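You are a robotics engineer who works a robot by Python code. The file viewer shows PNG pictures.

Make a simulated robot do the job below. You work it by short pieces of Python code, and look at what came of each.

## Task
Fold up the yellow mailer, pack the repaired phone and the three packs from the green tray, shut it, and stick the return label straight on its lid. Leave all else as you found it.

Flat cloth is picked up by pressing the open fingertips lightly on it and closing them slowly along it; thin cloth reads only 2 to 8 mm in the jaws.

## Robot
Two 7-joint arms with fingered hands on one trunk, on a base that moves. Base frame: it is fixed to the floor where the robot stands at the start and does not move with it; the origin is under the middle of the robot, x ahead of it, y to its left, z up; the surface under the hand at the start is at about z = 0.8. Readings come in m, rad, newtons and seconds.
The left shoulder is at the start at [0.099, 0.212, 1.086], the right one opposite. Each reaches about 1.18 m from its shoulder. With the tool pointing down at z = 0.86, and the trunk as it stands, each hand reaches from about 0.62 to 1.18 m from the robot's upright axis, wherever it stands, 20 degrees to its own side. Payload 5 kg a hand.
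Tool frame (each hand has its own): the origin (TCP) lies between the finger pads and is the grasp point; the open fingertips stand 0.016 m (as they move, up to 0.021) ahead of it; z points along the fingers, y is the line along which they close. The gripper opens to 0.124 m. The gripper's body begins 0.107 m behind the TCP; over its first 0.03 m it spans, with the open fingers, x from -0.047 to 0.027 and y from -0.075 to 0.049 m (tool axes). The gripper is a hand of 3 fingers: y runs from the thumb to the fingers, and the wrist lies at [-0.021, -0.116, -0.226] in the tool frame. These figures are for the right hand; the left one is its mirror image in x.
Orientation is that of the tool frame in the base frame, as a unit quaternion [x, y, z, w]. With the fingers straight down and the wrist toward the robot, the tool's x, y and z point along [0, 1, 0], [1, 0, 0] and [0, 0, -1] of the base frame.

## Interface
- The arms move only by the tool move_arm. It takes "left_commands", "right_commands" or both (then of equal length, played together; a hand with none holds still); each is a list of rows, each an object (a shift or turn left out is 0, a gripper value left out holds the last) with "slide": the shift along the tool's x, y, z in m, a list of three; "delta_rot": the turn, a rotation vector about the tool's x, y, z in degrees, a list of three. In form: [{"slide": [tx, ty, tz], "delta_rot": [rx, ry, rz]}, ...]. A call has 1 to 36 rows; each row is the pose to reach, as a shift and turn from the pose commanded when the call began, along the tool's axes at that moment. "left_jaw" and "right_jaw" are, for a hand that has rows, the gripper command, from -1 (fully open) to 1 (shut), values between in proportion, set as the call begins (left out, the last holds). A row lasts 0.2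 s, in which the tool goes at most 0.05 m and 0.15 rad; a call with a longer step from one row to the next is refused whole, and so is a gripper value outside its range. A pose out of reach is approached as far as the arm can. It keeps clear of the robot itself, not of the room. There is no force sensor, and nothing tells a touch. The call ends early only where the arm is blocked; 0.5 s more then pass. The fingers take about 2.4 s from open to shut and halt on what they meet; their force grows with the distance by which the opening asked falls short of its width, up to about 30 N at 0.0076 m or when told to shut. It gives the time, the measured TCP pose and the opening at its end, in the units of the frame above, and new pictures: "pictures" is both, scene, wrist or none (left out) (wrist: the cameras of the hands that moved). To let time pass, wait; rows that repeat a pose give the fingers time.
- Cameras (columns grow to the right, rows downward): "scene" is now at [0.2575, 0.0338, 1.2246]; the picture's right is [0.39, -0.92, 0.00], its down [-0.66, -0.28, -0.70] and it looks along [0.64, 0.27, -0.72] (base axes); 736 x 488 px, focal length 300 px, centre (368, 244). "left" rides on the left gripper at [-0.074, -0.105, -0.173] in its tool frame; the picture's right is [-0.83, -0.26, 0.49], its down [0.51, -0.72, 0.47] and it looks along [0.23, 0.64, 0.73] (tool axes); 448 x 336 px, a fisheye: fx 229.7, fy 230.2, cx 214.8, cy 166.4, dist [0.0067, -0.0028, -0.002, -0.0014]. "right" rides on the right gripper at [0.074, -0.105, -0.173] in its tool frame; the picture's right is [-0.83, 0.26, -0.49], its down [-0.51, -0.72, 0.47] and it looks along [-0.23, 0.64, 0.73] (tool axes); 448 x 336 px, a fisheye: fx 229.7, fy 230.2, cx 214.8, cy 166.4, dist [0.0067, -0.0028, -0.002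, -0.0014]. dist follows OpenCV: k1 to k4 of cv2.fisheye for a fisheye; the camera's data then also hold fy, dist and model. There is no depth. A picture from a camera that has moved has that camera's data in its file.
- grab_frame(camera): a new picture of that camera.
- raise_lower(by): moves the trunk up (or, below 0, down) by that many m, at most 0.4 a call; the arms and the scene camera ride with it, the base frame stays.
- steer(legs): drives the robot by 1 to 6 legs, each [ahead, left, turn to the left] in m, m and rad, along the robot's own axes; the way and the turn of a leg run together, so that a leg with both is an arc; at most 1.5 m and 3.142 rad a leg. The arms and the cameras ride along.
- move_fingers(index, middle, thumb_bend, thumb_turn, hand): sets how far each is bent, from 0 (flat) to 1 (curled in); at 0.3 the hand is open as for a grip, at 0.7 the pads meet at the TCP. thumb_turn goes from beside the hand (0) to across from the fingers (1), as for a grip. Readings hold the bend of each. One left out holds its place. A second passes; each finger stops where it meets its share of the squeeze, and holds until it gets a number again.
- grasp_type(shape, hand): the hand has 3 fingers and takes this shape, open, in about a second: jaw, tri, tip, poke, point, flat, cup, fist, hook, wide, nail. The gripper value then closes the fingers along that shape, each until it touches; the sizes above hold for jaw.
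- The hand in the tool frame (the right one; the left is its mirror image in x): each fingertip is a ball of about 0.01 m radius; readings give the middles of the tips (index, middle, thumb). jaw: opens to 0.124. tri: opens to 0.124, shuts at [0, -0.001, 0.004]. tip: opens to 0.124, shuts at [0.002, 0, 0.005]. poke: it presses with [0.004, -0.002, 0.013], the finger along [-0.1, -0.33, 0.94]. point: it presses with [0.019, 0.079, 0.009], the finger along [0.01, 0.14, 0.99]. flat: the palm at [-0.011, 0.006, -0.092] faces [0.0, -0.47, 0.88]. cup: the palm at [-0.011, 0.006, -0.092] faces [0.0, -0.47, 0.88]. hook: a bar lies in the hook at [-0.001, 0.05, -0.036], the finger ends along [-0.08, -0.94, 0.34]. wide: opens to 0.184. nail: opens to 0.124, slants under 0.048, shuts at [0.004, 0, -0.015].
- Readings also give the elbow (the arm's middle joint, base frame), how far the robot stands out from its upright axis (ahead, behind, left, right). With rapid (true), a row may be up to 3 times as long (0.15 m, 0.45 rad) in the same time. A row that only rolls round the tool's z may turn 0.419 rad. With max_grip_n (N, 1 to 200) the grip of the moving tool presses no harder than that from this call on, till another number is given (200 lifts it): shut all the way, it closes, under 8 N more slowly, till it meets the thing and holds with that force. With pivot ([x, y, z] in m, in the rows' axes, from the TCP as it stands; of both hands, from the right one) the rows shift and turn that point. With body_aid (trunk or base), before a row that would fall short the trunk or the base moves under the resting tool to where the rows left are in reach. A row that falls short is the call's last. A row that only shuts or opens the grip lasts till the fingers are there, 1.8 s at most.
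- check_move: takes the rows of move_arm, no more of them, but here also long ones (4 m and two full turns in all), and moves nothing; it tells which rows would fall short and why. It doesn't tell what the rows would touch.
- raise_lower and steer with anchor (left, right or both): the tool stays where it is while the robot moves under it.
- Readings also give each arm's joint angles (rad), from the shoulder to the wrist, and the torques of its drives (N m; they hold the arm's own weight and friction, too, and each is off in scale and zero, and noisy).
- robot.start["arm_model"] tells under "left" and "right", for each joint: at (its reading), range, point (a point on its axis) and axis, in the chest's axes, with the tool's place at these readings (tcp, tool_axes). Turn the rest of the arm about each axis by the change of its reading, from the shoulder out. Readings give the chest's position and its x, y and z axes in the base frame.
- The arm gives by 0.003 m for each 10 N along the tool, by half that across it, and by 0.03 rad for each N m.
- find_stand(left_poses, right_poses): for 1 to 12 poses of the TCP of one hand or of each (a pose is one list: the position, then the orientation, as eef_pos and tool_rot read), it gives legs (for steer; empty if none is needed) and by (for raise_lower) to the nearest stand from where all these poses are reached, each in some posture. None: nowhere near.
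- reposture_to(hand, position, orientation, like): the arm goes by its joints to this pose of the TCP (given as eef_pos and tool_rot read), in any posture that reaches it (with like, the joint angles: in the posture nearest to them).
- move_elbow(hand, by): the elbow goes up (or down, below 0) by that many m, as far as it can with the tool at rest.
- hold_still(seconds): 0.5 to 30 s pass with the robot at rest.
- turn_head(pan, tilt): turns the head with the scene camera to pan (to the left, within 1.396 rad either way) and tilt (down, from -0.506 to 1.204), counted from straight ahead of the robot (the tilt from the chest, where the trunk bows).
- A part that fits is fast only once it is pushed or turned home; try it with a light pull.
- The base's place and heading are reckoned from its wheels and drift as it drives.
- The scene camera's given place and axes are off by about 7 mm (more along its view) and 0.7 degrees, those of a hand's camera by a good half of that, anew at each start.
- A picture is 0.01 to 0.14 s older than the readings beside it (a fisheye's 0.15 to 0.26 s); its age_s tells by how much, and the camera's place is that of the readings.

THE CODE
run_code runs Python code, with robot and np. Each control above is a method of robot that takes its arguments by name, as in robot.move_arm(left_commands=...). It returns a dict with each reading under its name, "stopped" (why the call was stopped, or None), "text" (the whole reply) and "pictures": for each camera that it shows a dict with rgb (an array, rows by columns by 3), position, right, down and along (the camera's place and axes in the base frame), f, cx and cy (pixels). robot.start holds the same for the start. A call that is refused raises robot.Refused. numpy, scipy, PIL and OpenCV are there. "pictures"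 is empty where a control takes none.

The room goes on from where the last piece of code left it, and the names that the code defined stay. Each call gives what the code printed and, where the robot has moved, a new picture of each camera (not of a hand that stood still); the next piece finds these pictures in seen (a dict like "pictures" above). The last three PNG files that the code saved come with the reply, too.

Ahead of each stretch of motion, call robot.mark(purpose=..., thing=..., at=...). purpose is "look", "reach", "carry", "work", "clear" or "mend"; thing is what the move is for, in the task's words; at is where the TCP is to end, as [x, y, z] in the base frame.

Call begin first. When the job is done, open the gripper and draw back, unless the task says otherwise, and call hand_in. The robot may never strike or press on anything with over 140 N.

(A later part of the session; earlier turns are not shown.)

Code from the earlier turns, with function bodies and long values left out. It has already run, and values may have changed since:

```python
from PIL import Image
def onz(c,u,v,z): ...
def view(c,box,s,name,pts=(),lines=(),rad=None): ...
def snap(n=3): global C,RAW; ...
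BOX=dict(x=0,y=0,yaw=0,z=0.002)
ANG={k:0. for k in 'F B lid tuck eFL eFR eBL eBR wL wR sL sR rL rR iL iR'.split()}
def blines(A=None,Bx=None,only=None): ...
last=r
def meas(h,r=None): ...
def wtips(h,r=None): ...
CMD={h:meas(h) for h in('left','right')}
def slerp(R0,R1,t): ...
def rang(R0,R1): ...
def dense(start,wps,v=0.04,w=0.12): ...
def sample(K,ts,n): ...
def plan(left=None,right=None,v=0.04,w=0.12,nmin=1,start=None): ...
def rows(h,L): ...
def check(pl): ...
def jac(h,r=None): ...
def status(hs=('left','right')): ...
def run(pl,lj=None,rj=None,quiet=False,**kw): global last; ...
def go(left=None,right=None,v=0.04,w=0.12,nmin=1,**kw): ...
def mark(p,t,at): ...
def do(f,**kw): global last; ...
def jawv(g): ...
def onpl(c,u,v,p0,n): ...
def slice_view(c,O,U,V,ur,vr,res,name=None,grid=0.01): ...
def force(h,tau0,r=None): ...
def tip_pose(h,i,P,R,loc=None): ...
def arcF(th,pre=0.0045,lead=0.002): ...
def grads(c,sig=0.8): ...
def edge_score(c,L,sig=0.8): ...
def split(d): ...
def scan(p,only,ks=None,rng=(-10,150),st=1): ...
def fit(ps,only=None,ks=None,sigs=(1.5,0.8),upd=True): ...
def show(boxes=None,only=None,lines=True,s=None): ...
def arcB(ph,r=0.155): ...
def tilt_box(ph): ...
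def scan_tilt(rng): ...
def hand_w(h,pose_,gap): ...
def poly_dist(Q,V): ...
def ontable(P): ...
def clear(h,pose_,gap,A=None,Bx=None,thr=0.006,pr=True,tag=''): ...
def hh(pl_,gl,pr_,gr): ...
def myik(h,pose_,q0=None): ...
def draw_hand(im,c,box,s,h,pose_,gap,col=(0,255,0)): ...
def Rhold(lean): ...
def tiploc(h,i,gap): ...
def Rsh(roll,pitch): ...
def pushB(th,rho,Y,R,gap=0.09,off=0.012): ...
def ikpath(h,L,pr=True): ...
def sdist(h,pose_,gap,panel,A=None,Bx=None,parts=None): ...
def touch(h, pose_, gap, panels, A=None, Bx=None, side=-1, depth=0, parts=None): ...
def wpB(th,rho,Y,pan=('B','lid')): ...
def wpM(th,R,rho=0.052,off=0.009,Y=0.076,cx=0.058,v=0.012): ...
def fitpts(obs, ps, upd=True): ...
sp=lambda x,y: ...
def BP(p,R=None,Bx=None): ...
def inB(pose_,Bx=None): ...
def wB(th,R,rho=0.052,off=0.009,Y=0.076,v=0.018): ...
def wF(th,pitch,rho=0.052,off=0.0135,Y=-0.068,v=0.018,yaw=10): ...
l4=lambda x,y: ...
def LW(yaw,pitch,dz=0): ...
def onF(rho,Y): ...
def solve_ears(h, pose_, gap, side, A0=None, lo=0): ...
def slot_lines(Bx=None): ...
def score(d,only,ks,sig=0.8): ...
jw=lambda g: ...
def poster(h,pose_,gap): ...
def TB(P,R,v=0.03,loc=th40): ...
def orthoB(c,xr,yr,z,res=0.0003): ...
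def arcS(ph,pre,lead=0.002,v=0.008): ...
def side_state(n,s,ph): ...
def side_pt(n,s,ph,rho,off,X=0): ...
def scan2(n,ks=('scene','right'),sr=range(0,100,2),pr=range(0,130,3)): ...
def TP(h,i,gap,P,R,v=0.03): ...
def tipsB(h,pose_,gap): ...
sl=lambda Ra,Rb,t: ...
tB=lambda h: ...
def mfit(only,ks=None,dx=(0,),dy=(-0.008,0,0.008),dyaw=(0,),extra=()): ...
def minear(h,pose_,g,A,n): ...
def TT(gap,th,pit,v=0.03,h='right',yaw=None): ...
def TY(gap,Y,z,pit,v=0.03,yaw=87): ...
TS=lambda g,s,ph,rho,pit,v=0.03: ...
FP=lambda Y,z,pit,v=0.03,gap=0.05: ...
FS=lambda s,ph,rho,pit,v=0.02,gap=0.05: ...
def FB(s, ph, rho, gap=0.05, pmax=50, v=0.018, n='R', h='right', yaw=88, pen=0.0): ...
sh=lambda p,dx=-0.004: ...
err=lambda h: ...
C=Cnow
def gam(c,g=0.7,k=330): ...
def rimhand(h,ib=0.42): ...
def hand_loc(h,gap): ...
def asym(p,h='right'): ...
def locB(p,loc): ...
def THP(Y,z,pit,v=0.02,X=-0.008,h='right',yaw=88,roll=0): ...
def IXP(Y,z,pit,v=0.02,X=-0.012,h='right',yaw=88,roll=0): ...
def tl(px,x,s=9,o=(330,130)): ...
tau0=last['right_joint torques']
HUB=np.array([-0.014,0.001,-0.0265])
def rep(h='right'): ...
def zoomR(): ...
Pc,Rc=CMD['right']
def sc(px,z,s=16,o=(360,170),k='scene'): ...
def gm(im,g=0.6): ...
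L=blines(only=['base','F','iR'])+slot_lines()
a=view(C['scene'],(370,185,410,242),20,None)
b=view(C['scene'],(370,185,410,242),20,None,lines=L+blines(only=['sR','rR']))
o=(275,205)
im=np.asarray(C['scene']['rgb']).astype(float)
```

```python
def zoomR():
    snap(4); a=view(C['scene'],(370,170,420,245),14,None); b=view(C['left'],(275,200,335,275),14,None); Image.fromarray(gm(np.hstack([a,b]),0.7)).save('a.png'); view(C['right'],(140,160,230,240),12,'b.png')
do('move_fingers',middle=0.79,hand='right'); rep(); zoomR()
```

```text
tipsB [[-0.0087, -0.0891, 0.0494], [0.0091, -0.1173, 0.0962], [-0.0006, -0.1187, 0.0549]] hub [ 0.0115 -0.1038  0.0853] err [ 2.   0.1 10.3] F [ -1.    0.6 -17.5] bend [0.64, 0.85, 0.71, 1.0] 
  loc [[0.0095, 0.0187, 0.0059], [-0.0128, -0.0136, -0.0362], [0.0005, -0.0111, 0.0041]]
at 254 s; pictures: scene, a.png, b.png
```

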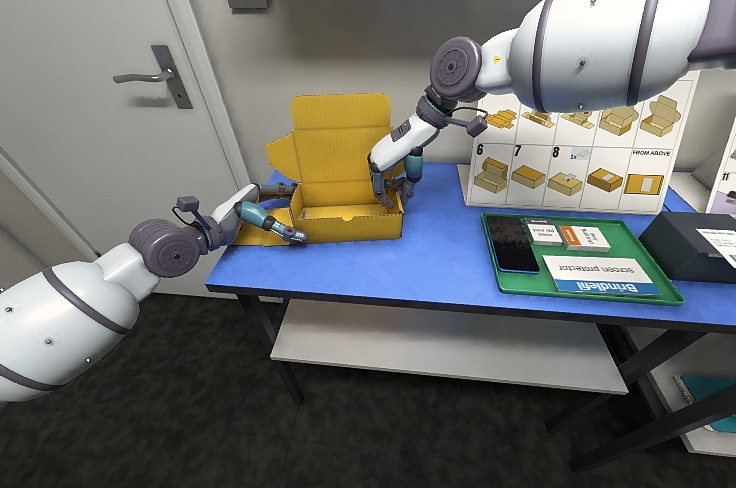

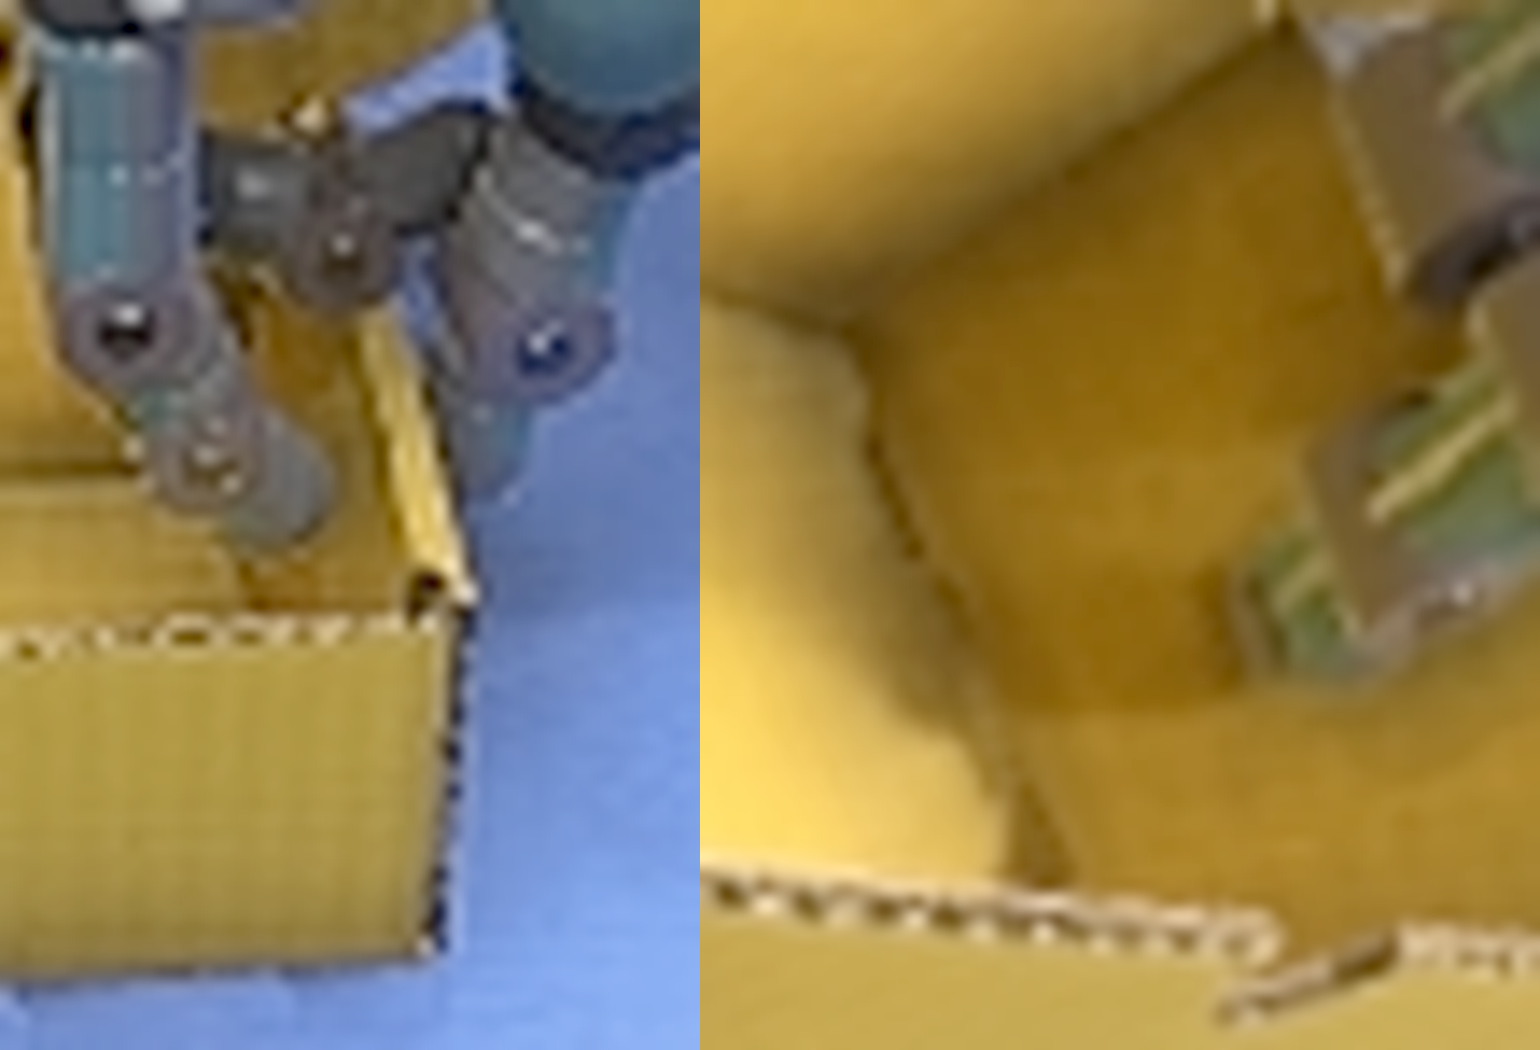

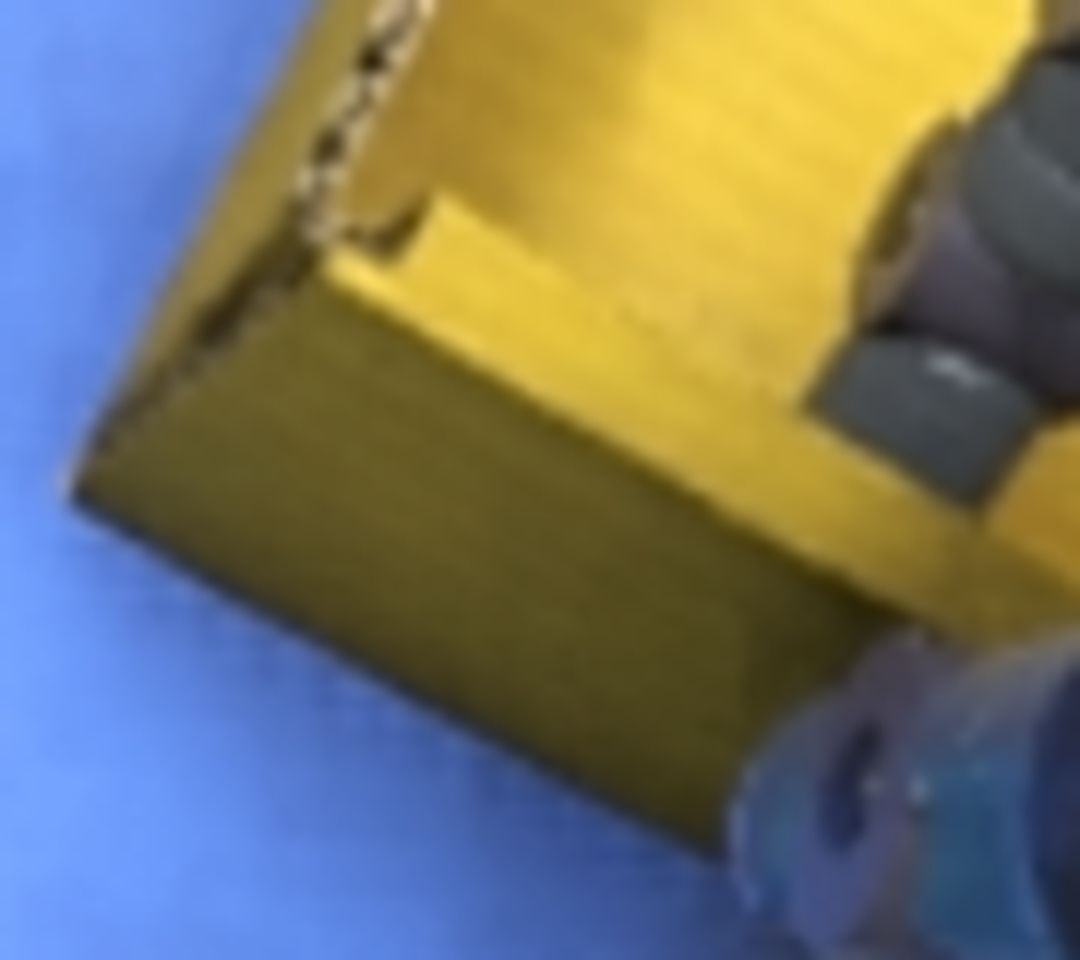

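```python
print([sc(px,0.003,14,(275-50,200),'left') for px in [(1020,785),(1075,878)]])
Pc,Rc=CMD['right']
go(right=[(Pc+[0,-0.001,-0.007],Rc,0.0035)],quiet=True); do('hold_still',seconds=0.5); rep(); zoomR()
```

```text
[array([ 0.0262, -0.1046,  0.003 ]), array([ 0.0141, -0.1083,  0.003 ])]
tipsB [[-0.0084, -0.0887, 0.0474], [0.0094, -0.1162, 0.094], [-0.0006, -0.1194, 0.0533]] hub [ 0.0116 -0.103   0.0824] err [ 2.1  1.9 14.4] F [ -2.3  -1.9 -24.4] bend [0.64, 0.86, 0.68, 1.0] 
  loc [[0.0092, 0.0183, 0.005], [-0.0131, -0.0133, -0.0368], [0.0004, -0.0127, 0.003]]
at 256 s; pictures: scene, a.png, b.png
```

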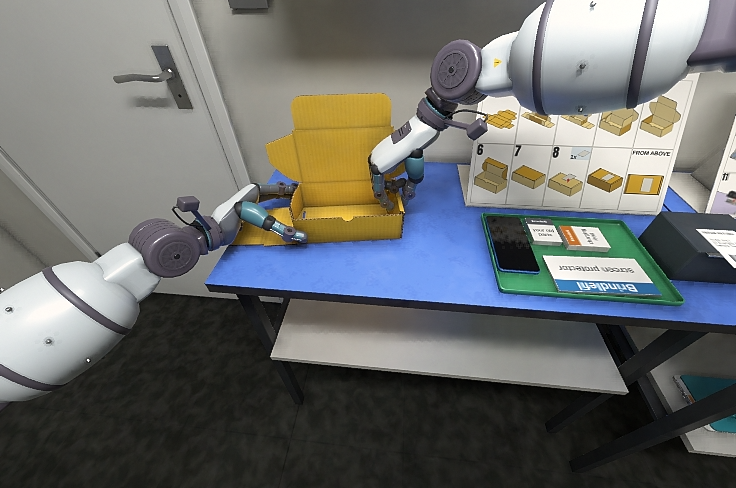

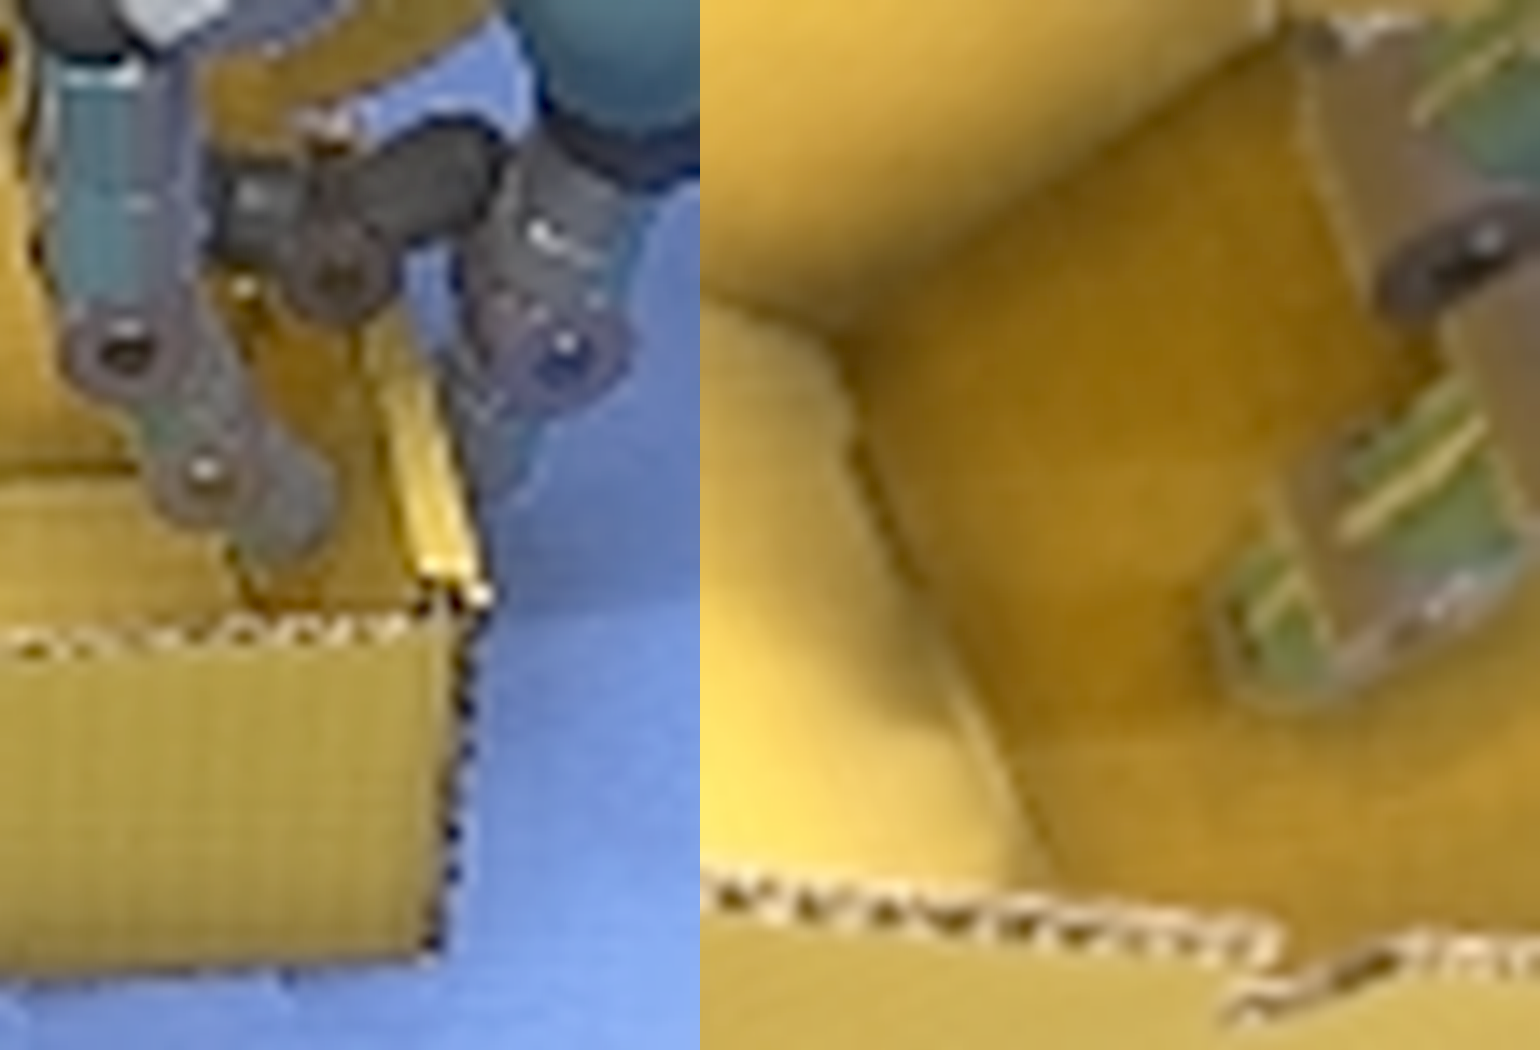

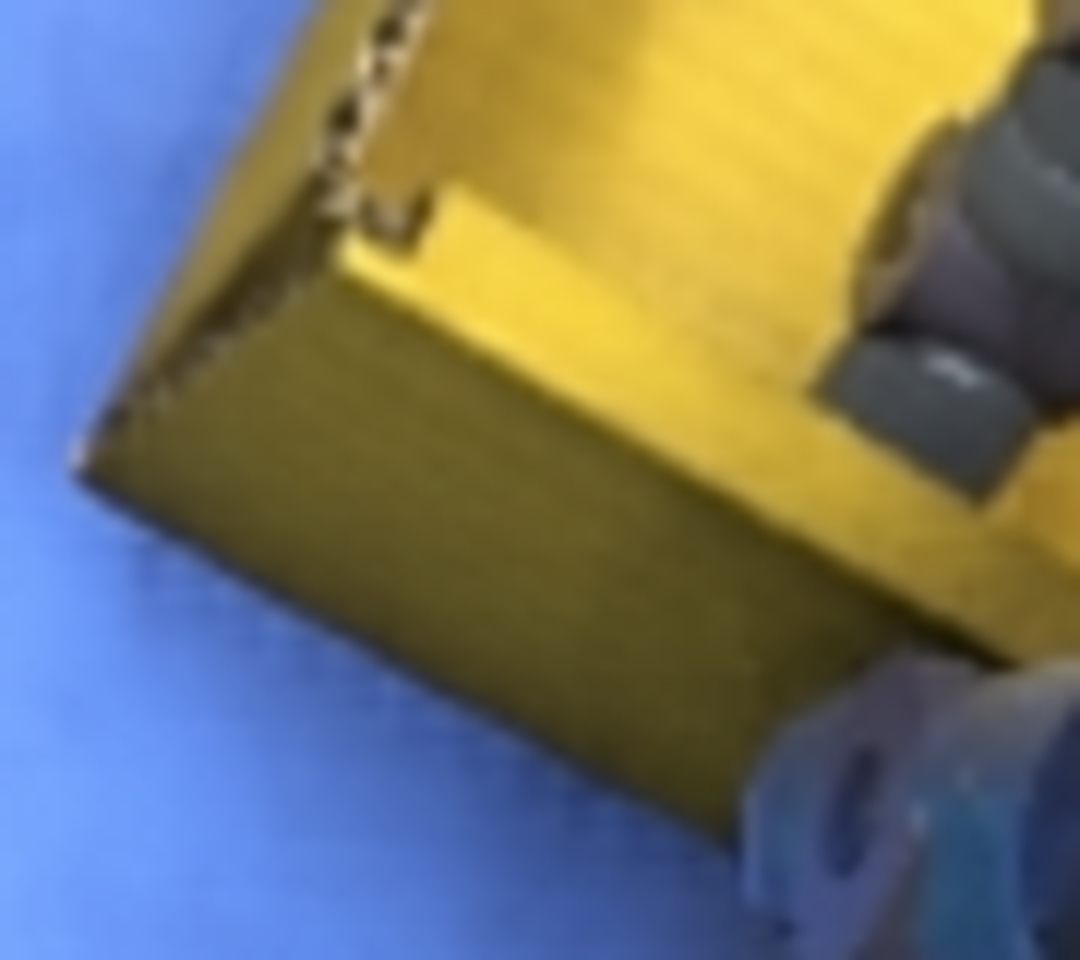

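```python
do('move_fingers',index=0.55,hand='right')
Pc,Rc=CMD['right']
go(right=[(Pc+[0,-0.002,0.026],Rc,0.009)],quiet=True); rep(); zoomR()
```

```text
tipsB [[-0.0097, -0.0787, 0.0563], [0.0107, -0.1229, 0.1029], [0.0003, -0.1252, 0.0643]] hub [ 0.01   -0.1063  0.0927] err [-0.   0.6 -1.1] F [-0.5 -4.2  1.8] bend [0.55, 0.86, 0.67, 1.0] 
  loc [[0.0087, 0.0316, 0.0054], [-0.0157, -0.0166, -0.0349], [-0.0026, -0.0152, 0.0029]]
at 258 s; pictures: scene, right, a.png, b.png
```

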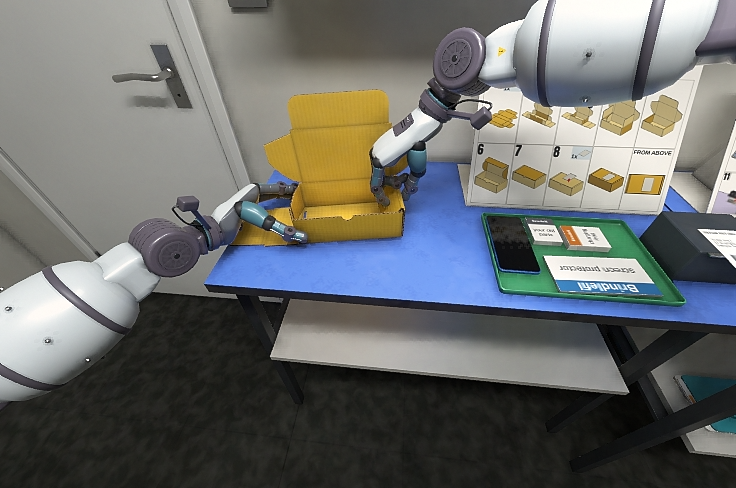

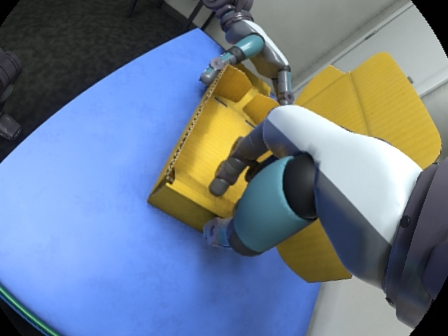

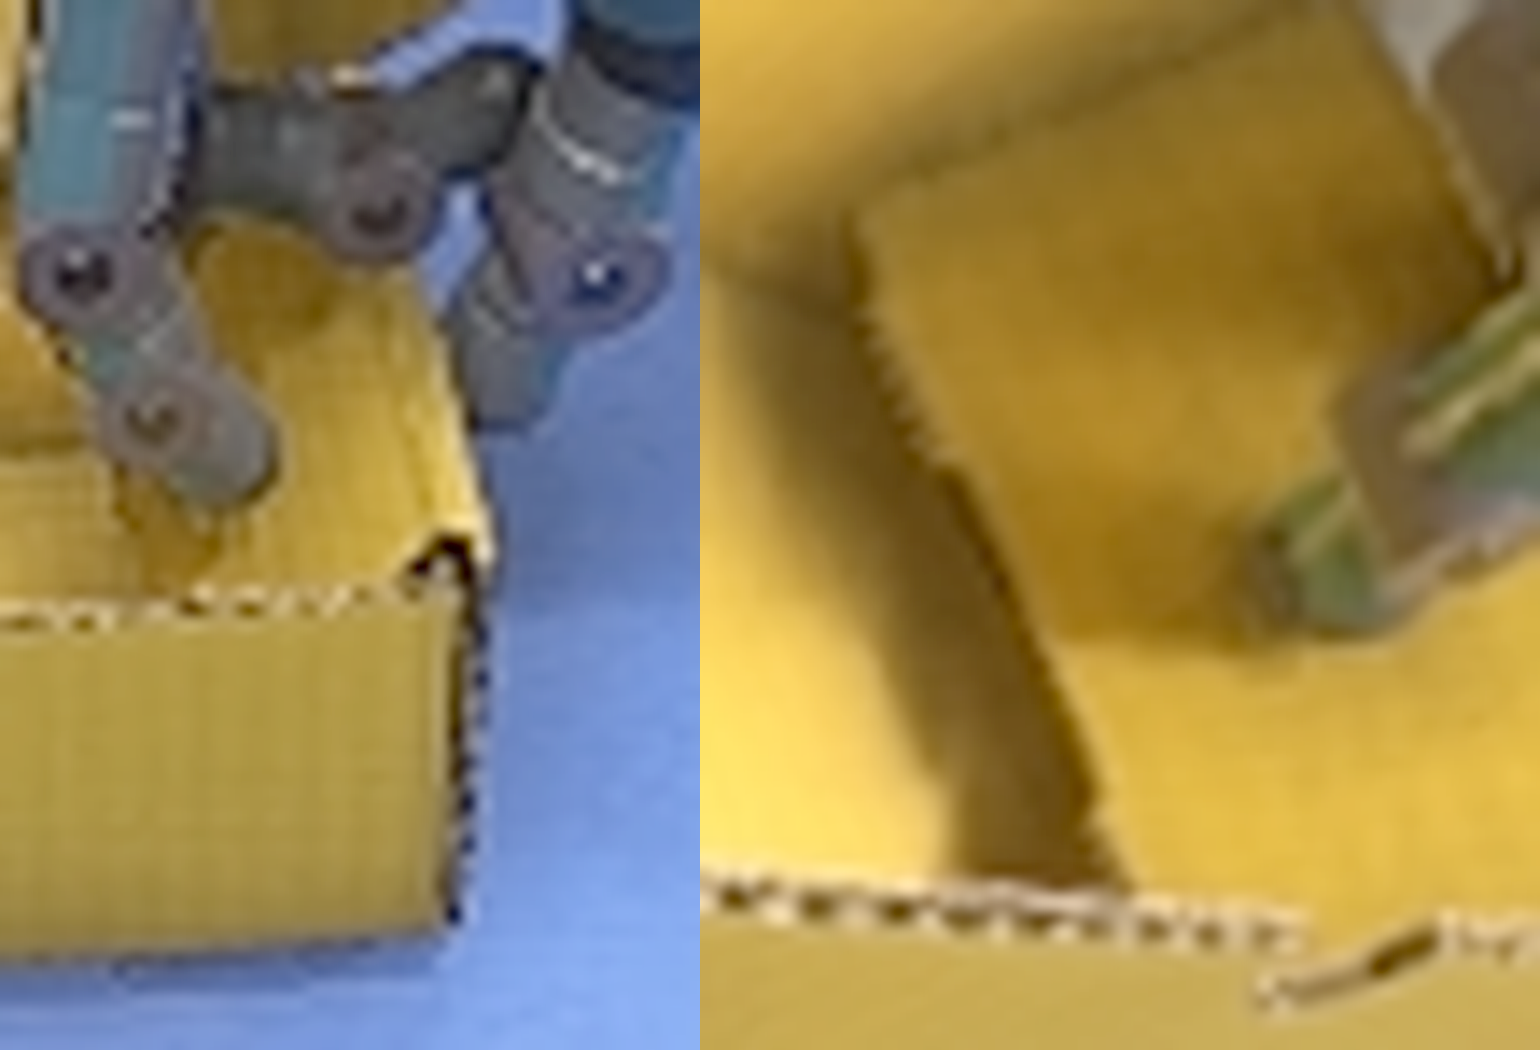

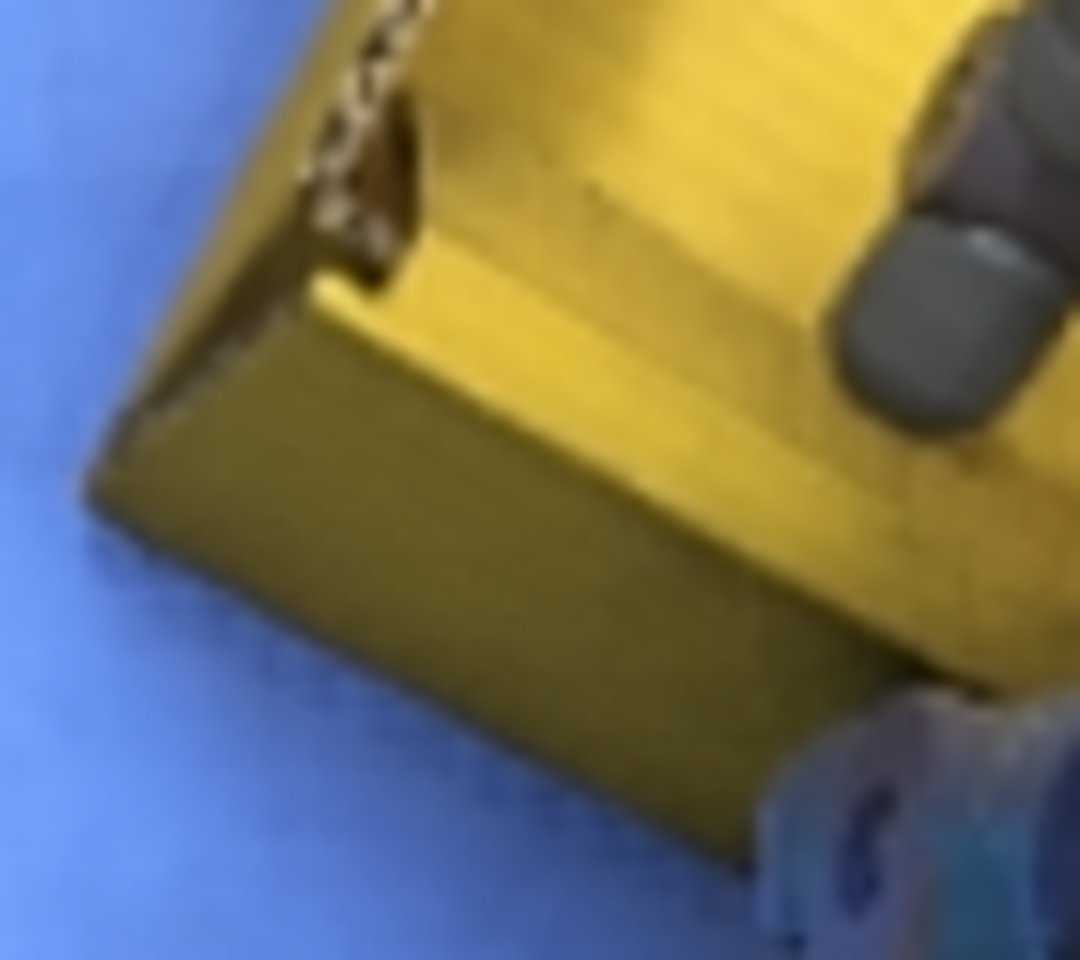

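```python
mark('mend','yellow mailer: right inner wall tabs',CMD['right'][0]+[0,0,-0.012])
Pc,Rc=CMD['right']
go(right=[(Pc+[0,0.001,-0.008],Rc,0.005)],quiet=True)
do('move_fingers',index=0.70,thumb_bend=0.71,middle=0.85,hand='right'); rep()
Pc,Rc=CMD['right']
go(right=[(Pc+[0,-0.001,-0.020],Rc,0.005)],quiet=True); do('hold_still',seconds=2.0); rep(); zoomR()
```

```text
tipsB [[-0.0082, -0.0907, 0.0512], [0.0104, -0.1197, 0.0968], [-0.0029, -0.1204, 0.0588]] hub [ 0.011  -0.1044  0.089 ] err [1.1 1.4 3.2] F [-1.9 -5.9 -2.9] bend [0.61, 0.85, 0.71, 1.0] 
  loc [[0.0082, 0.0181, 0.0082], [-0.0142, -0.015, -0.0327], [0.0018, -0.0121, 0.0042]]
tipsB [[-0.0054, -0.0956, 0.0483], [0.011, -0.1197, 0.0937], [0.0003, -0.1203, 0.0534]] hub [ 0.0121 -0.1037  0.0836] err [ 2.7  3.  17.6] F [ -1.1  -3.6 -29.6] bend [0.67, 0.85, 0.7, 1.0] 
  loc [[0.0068, 0.0123, 0.006], [-0.0141, -0.016, -0.0348], [0.0003, -0.0126, 0.0041]]
at 264 s; pictures: scene, right, a.png, b.png
```

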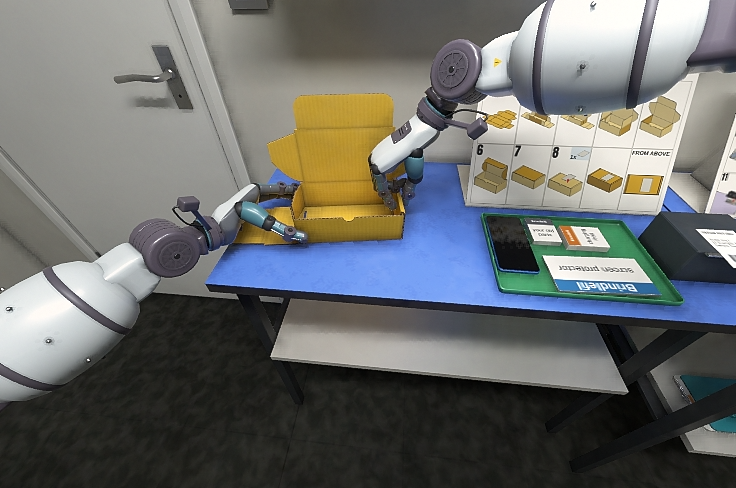

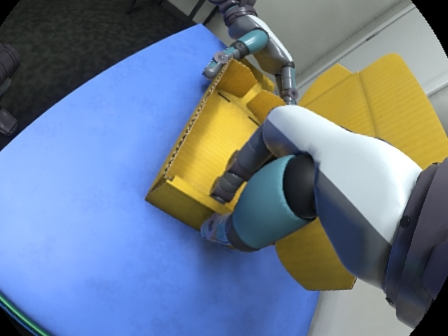

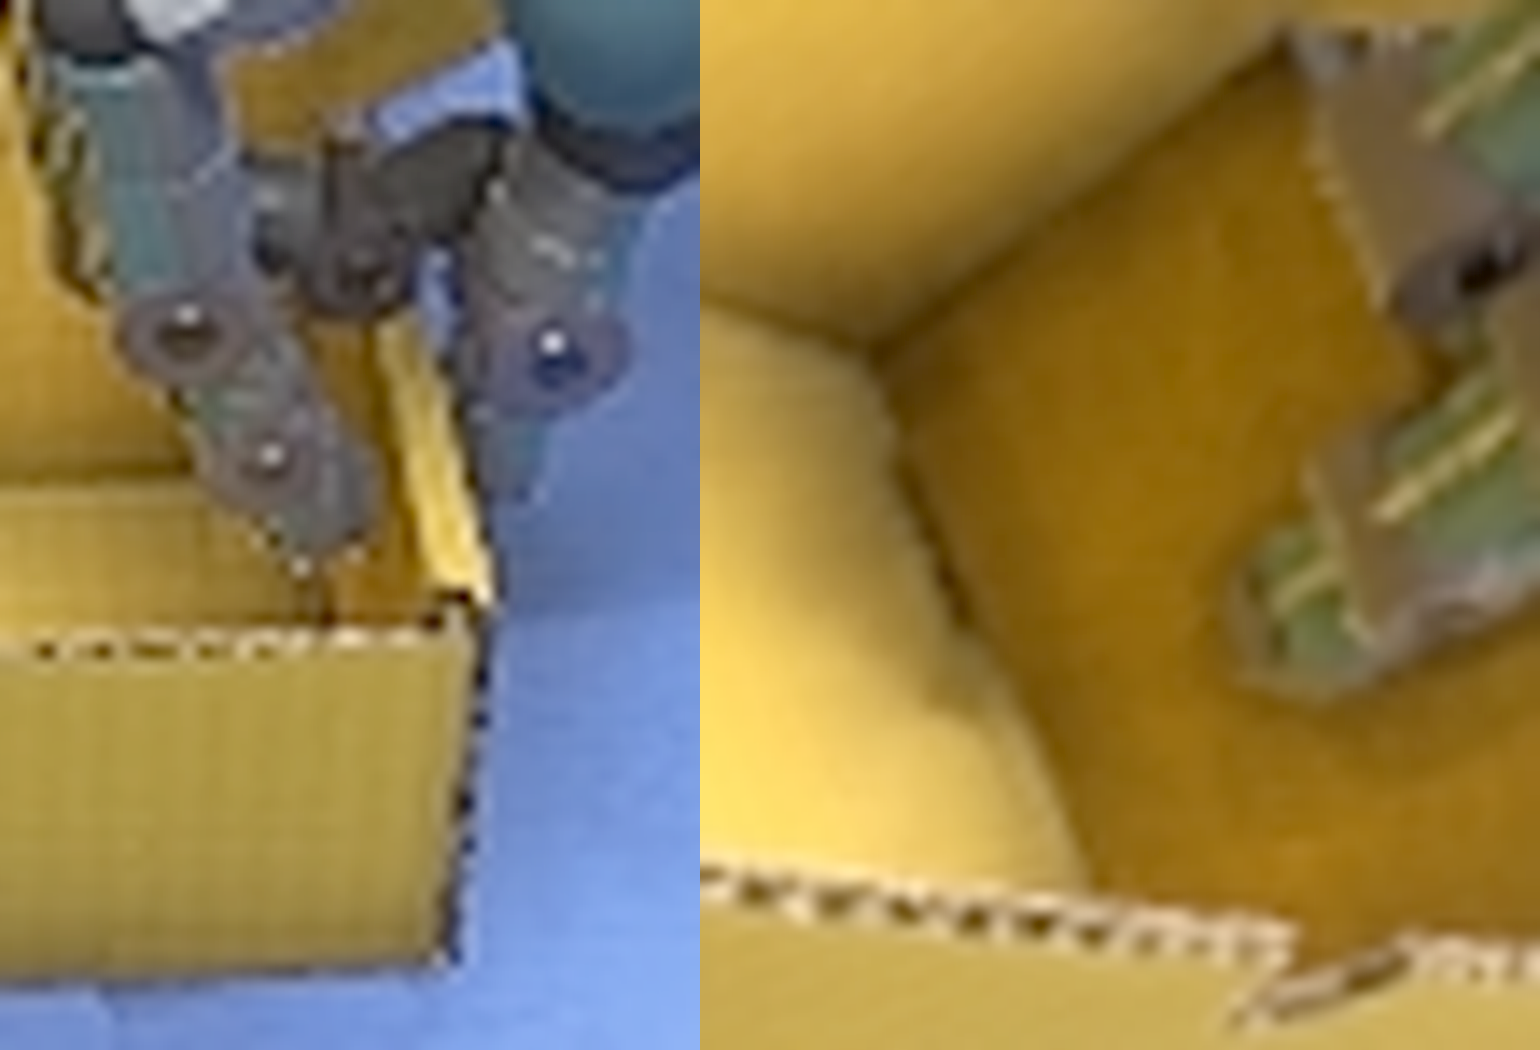

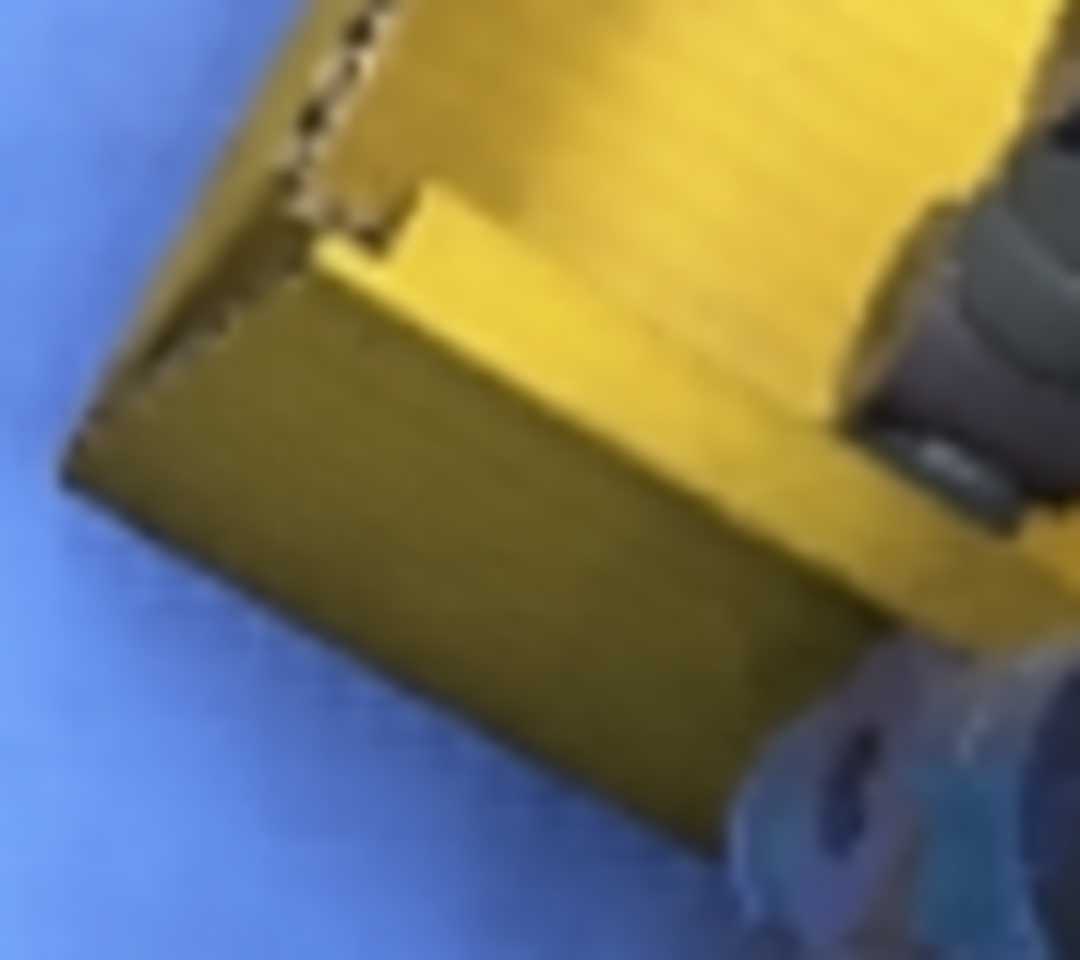

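```python
do('move_fingers',index=0.55,hand='right'); rep(); zoomR()
```

```text
tipsB [[-0.0052, -0.0801, 0.0433], [0.0096, -0.1196, 0.0929], [0.0003, -0.1224, 0.0527]] hub [ 0.0118 -0.1044  0.0826] err [ 2.6  2.2 16.5] F [ -1.6  -2.8 -28. ] bend [0.55, 0.86, 0.69, 1.0] 
  loc [[0.007, 0.029, 0.0081], [-0.0129, -0.0153, -0.0353], [0.0003, -0.0139, 0.0039]]
at 265 s; pictures: scene, right, a.png, b.png
```

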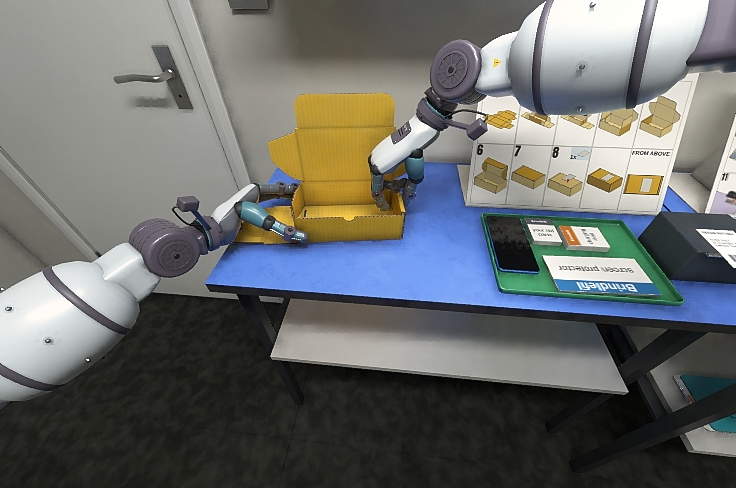

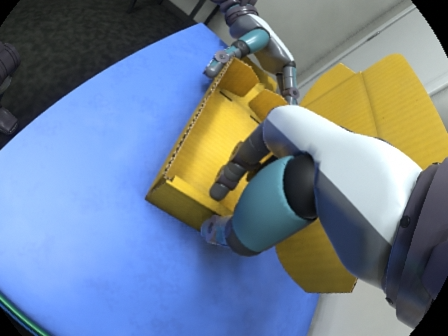

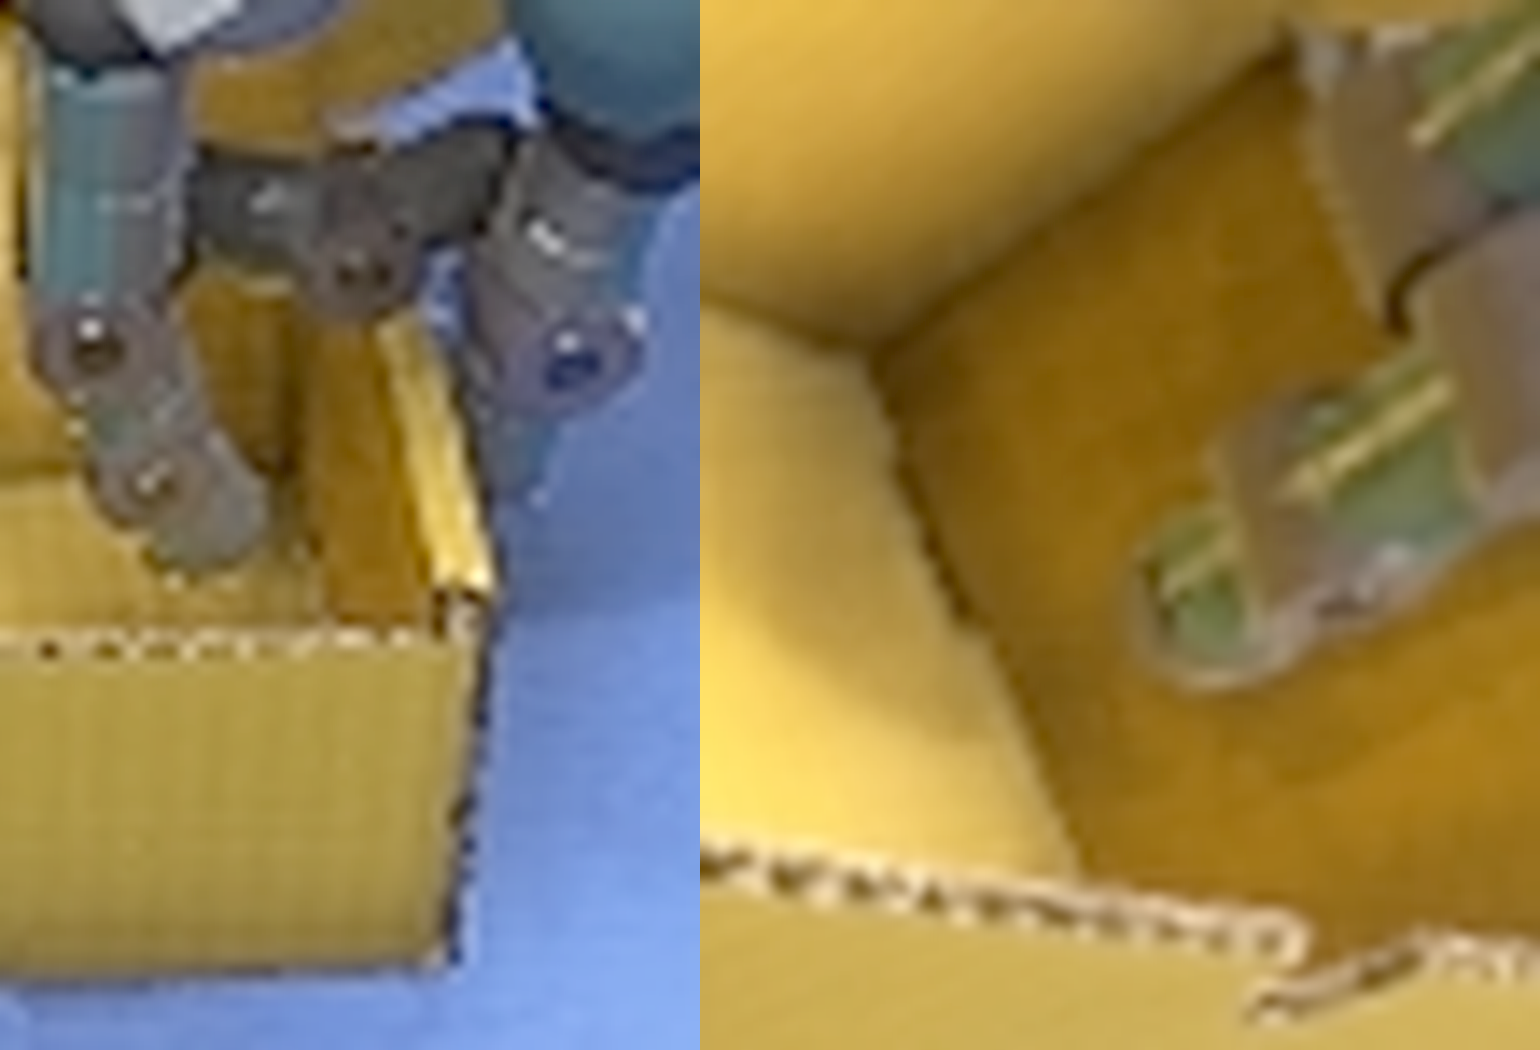

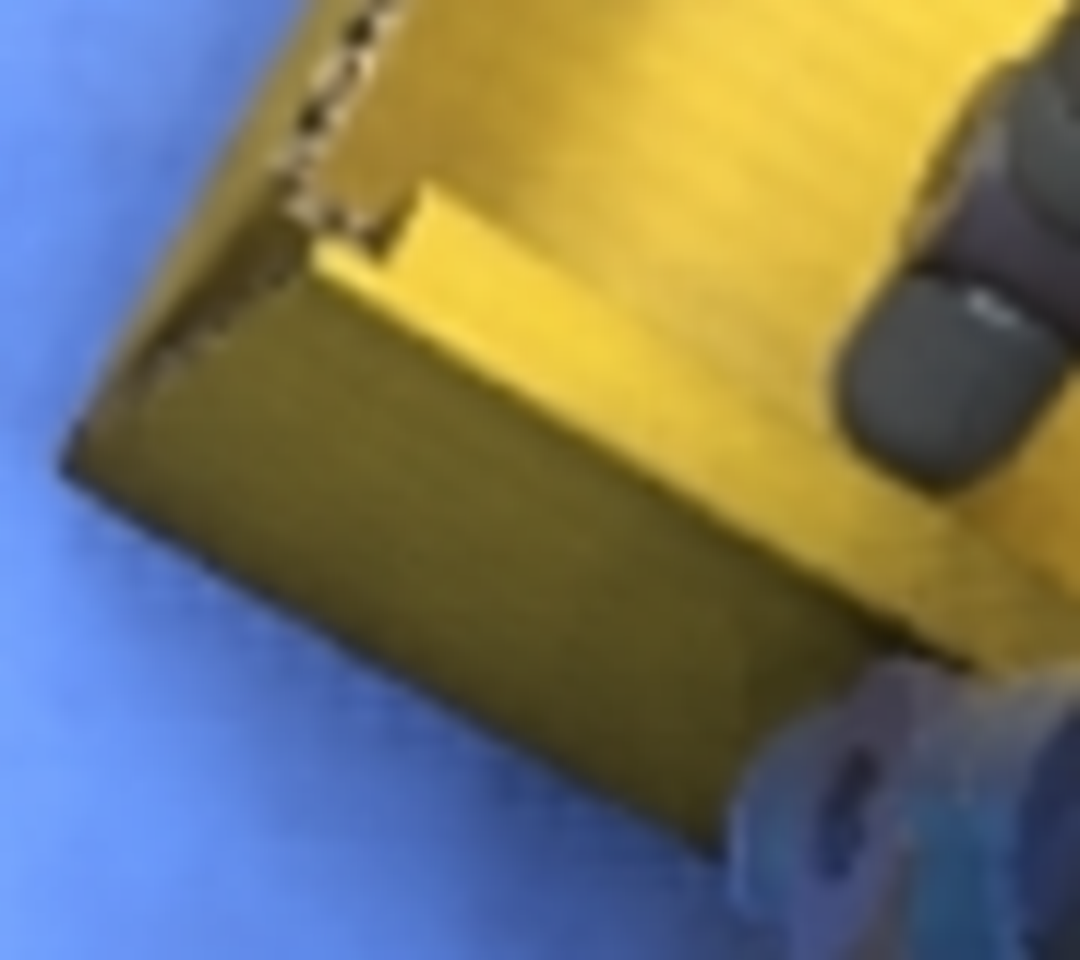

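```python
mark('clear','yellow mailer: right side wall',CMD['right'][0]+[0,0,0.022])
do('move_fingers',thumb_bend=0.64,hand='right')
Pc,Rc=CMD['right']
go(right=[(Pc+[0.001,0.002,0.023],Rc,0.008)],quiet=True); rep(); zoomR()
```

```text
tipsB [[-0.0056, -0.0795, 0.0493], [0.0127, -0.1213, 0.0922], [-0.0009, -0.1318, 0.0587]] hub [ 0.0122 -0.1055  0.088 ] err [ 1.1 -0.7 -0.8] F [-0.8 -3.8  2. ] bend [0.55, 0.83, 0.63, 1.0] 
  loc [[0.0068, 0.0304, 0.008], [-0.015, -0.0151, -0.029], [0.0007, -0.0224, 0.0044]]
at 268 s; pictures: scene, right, a.png, b.png
```

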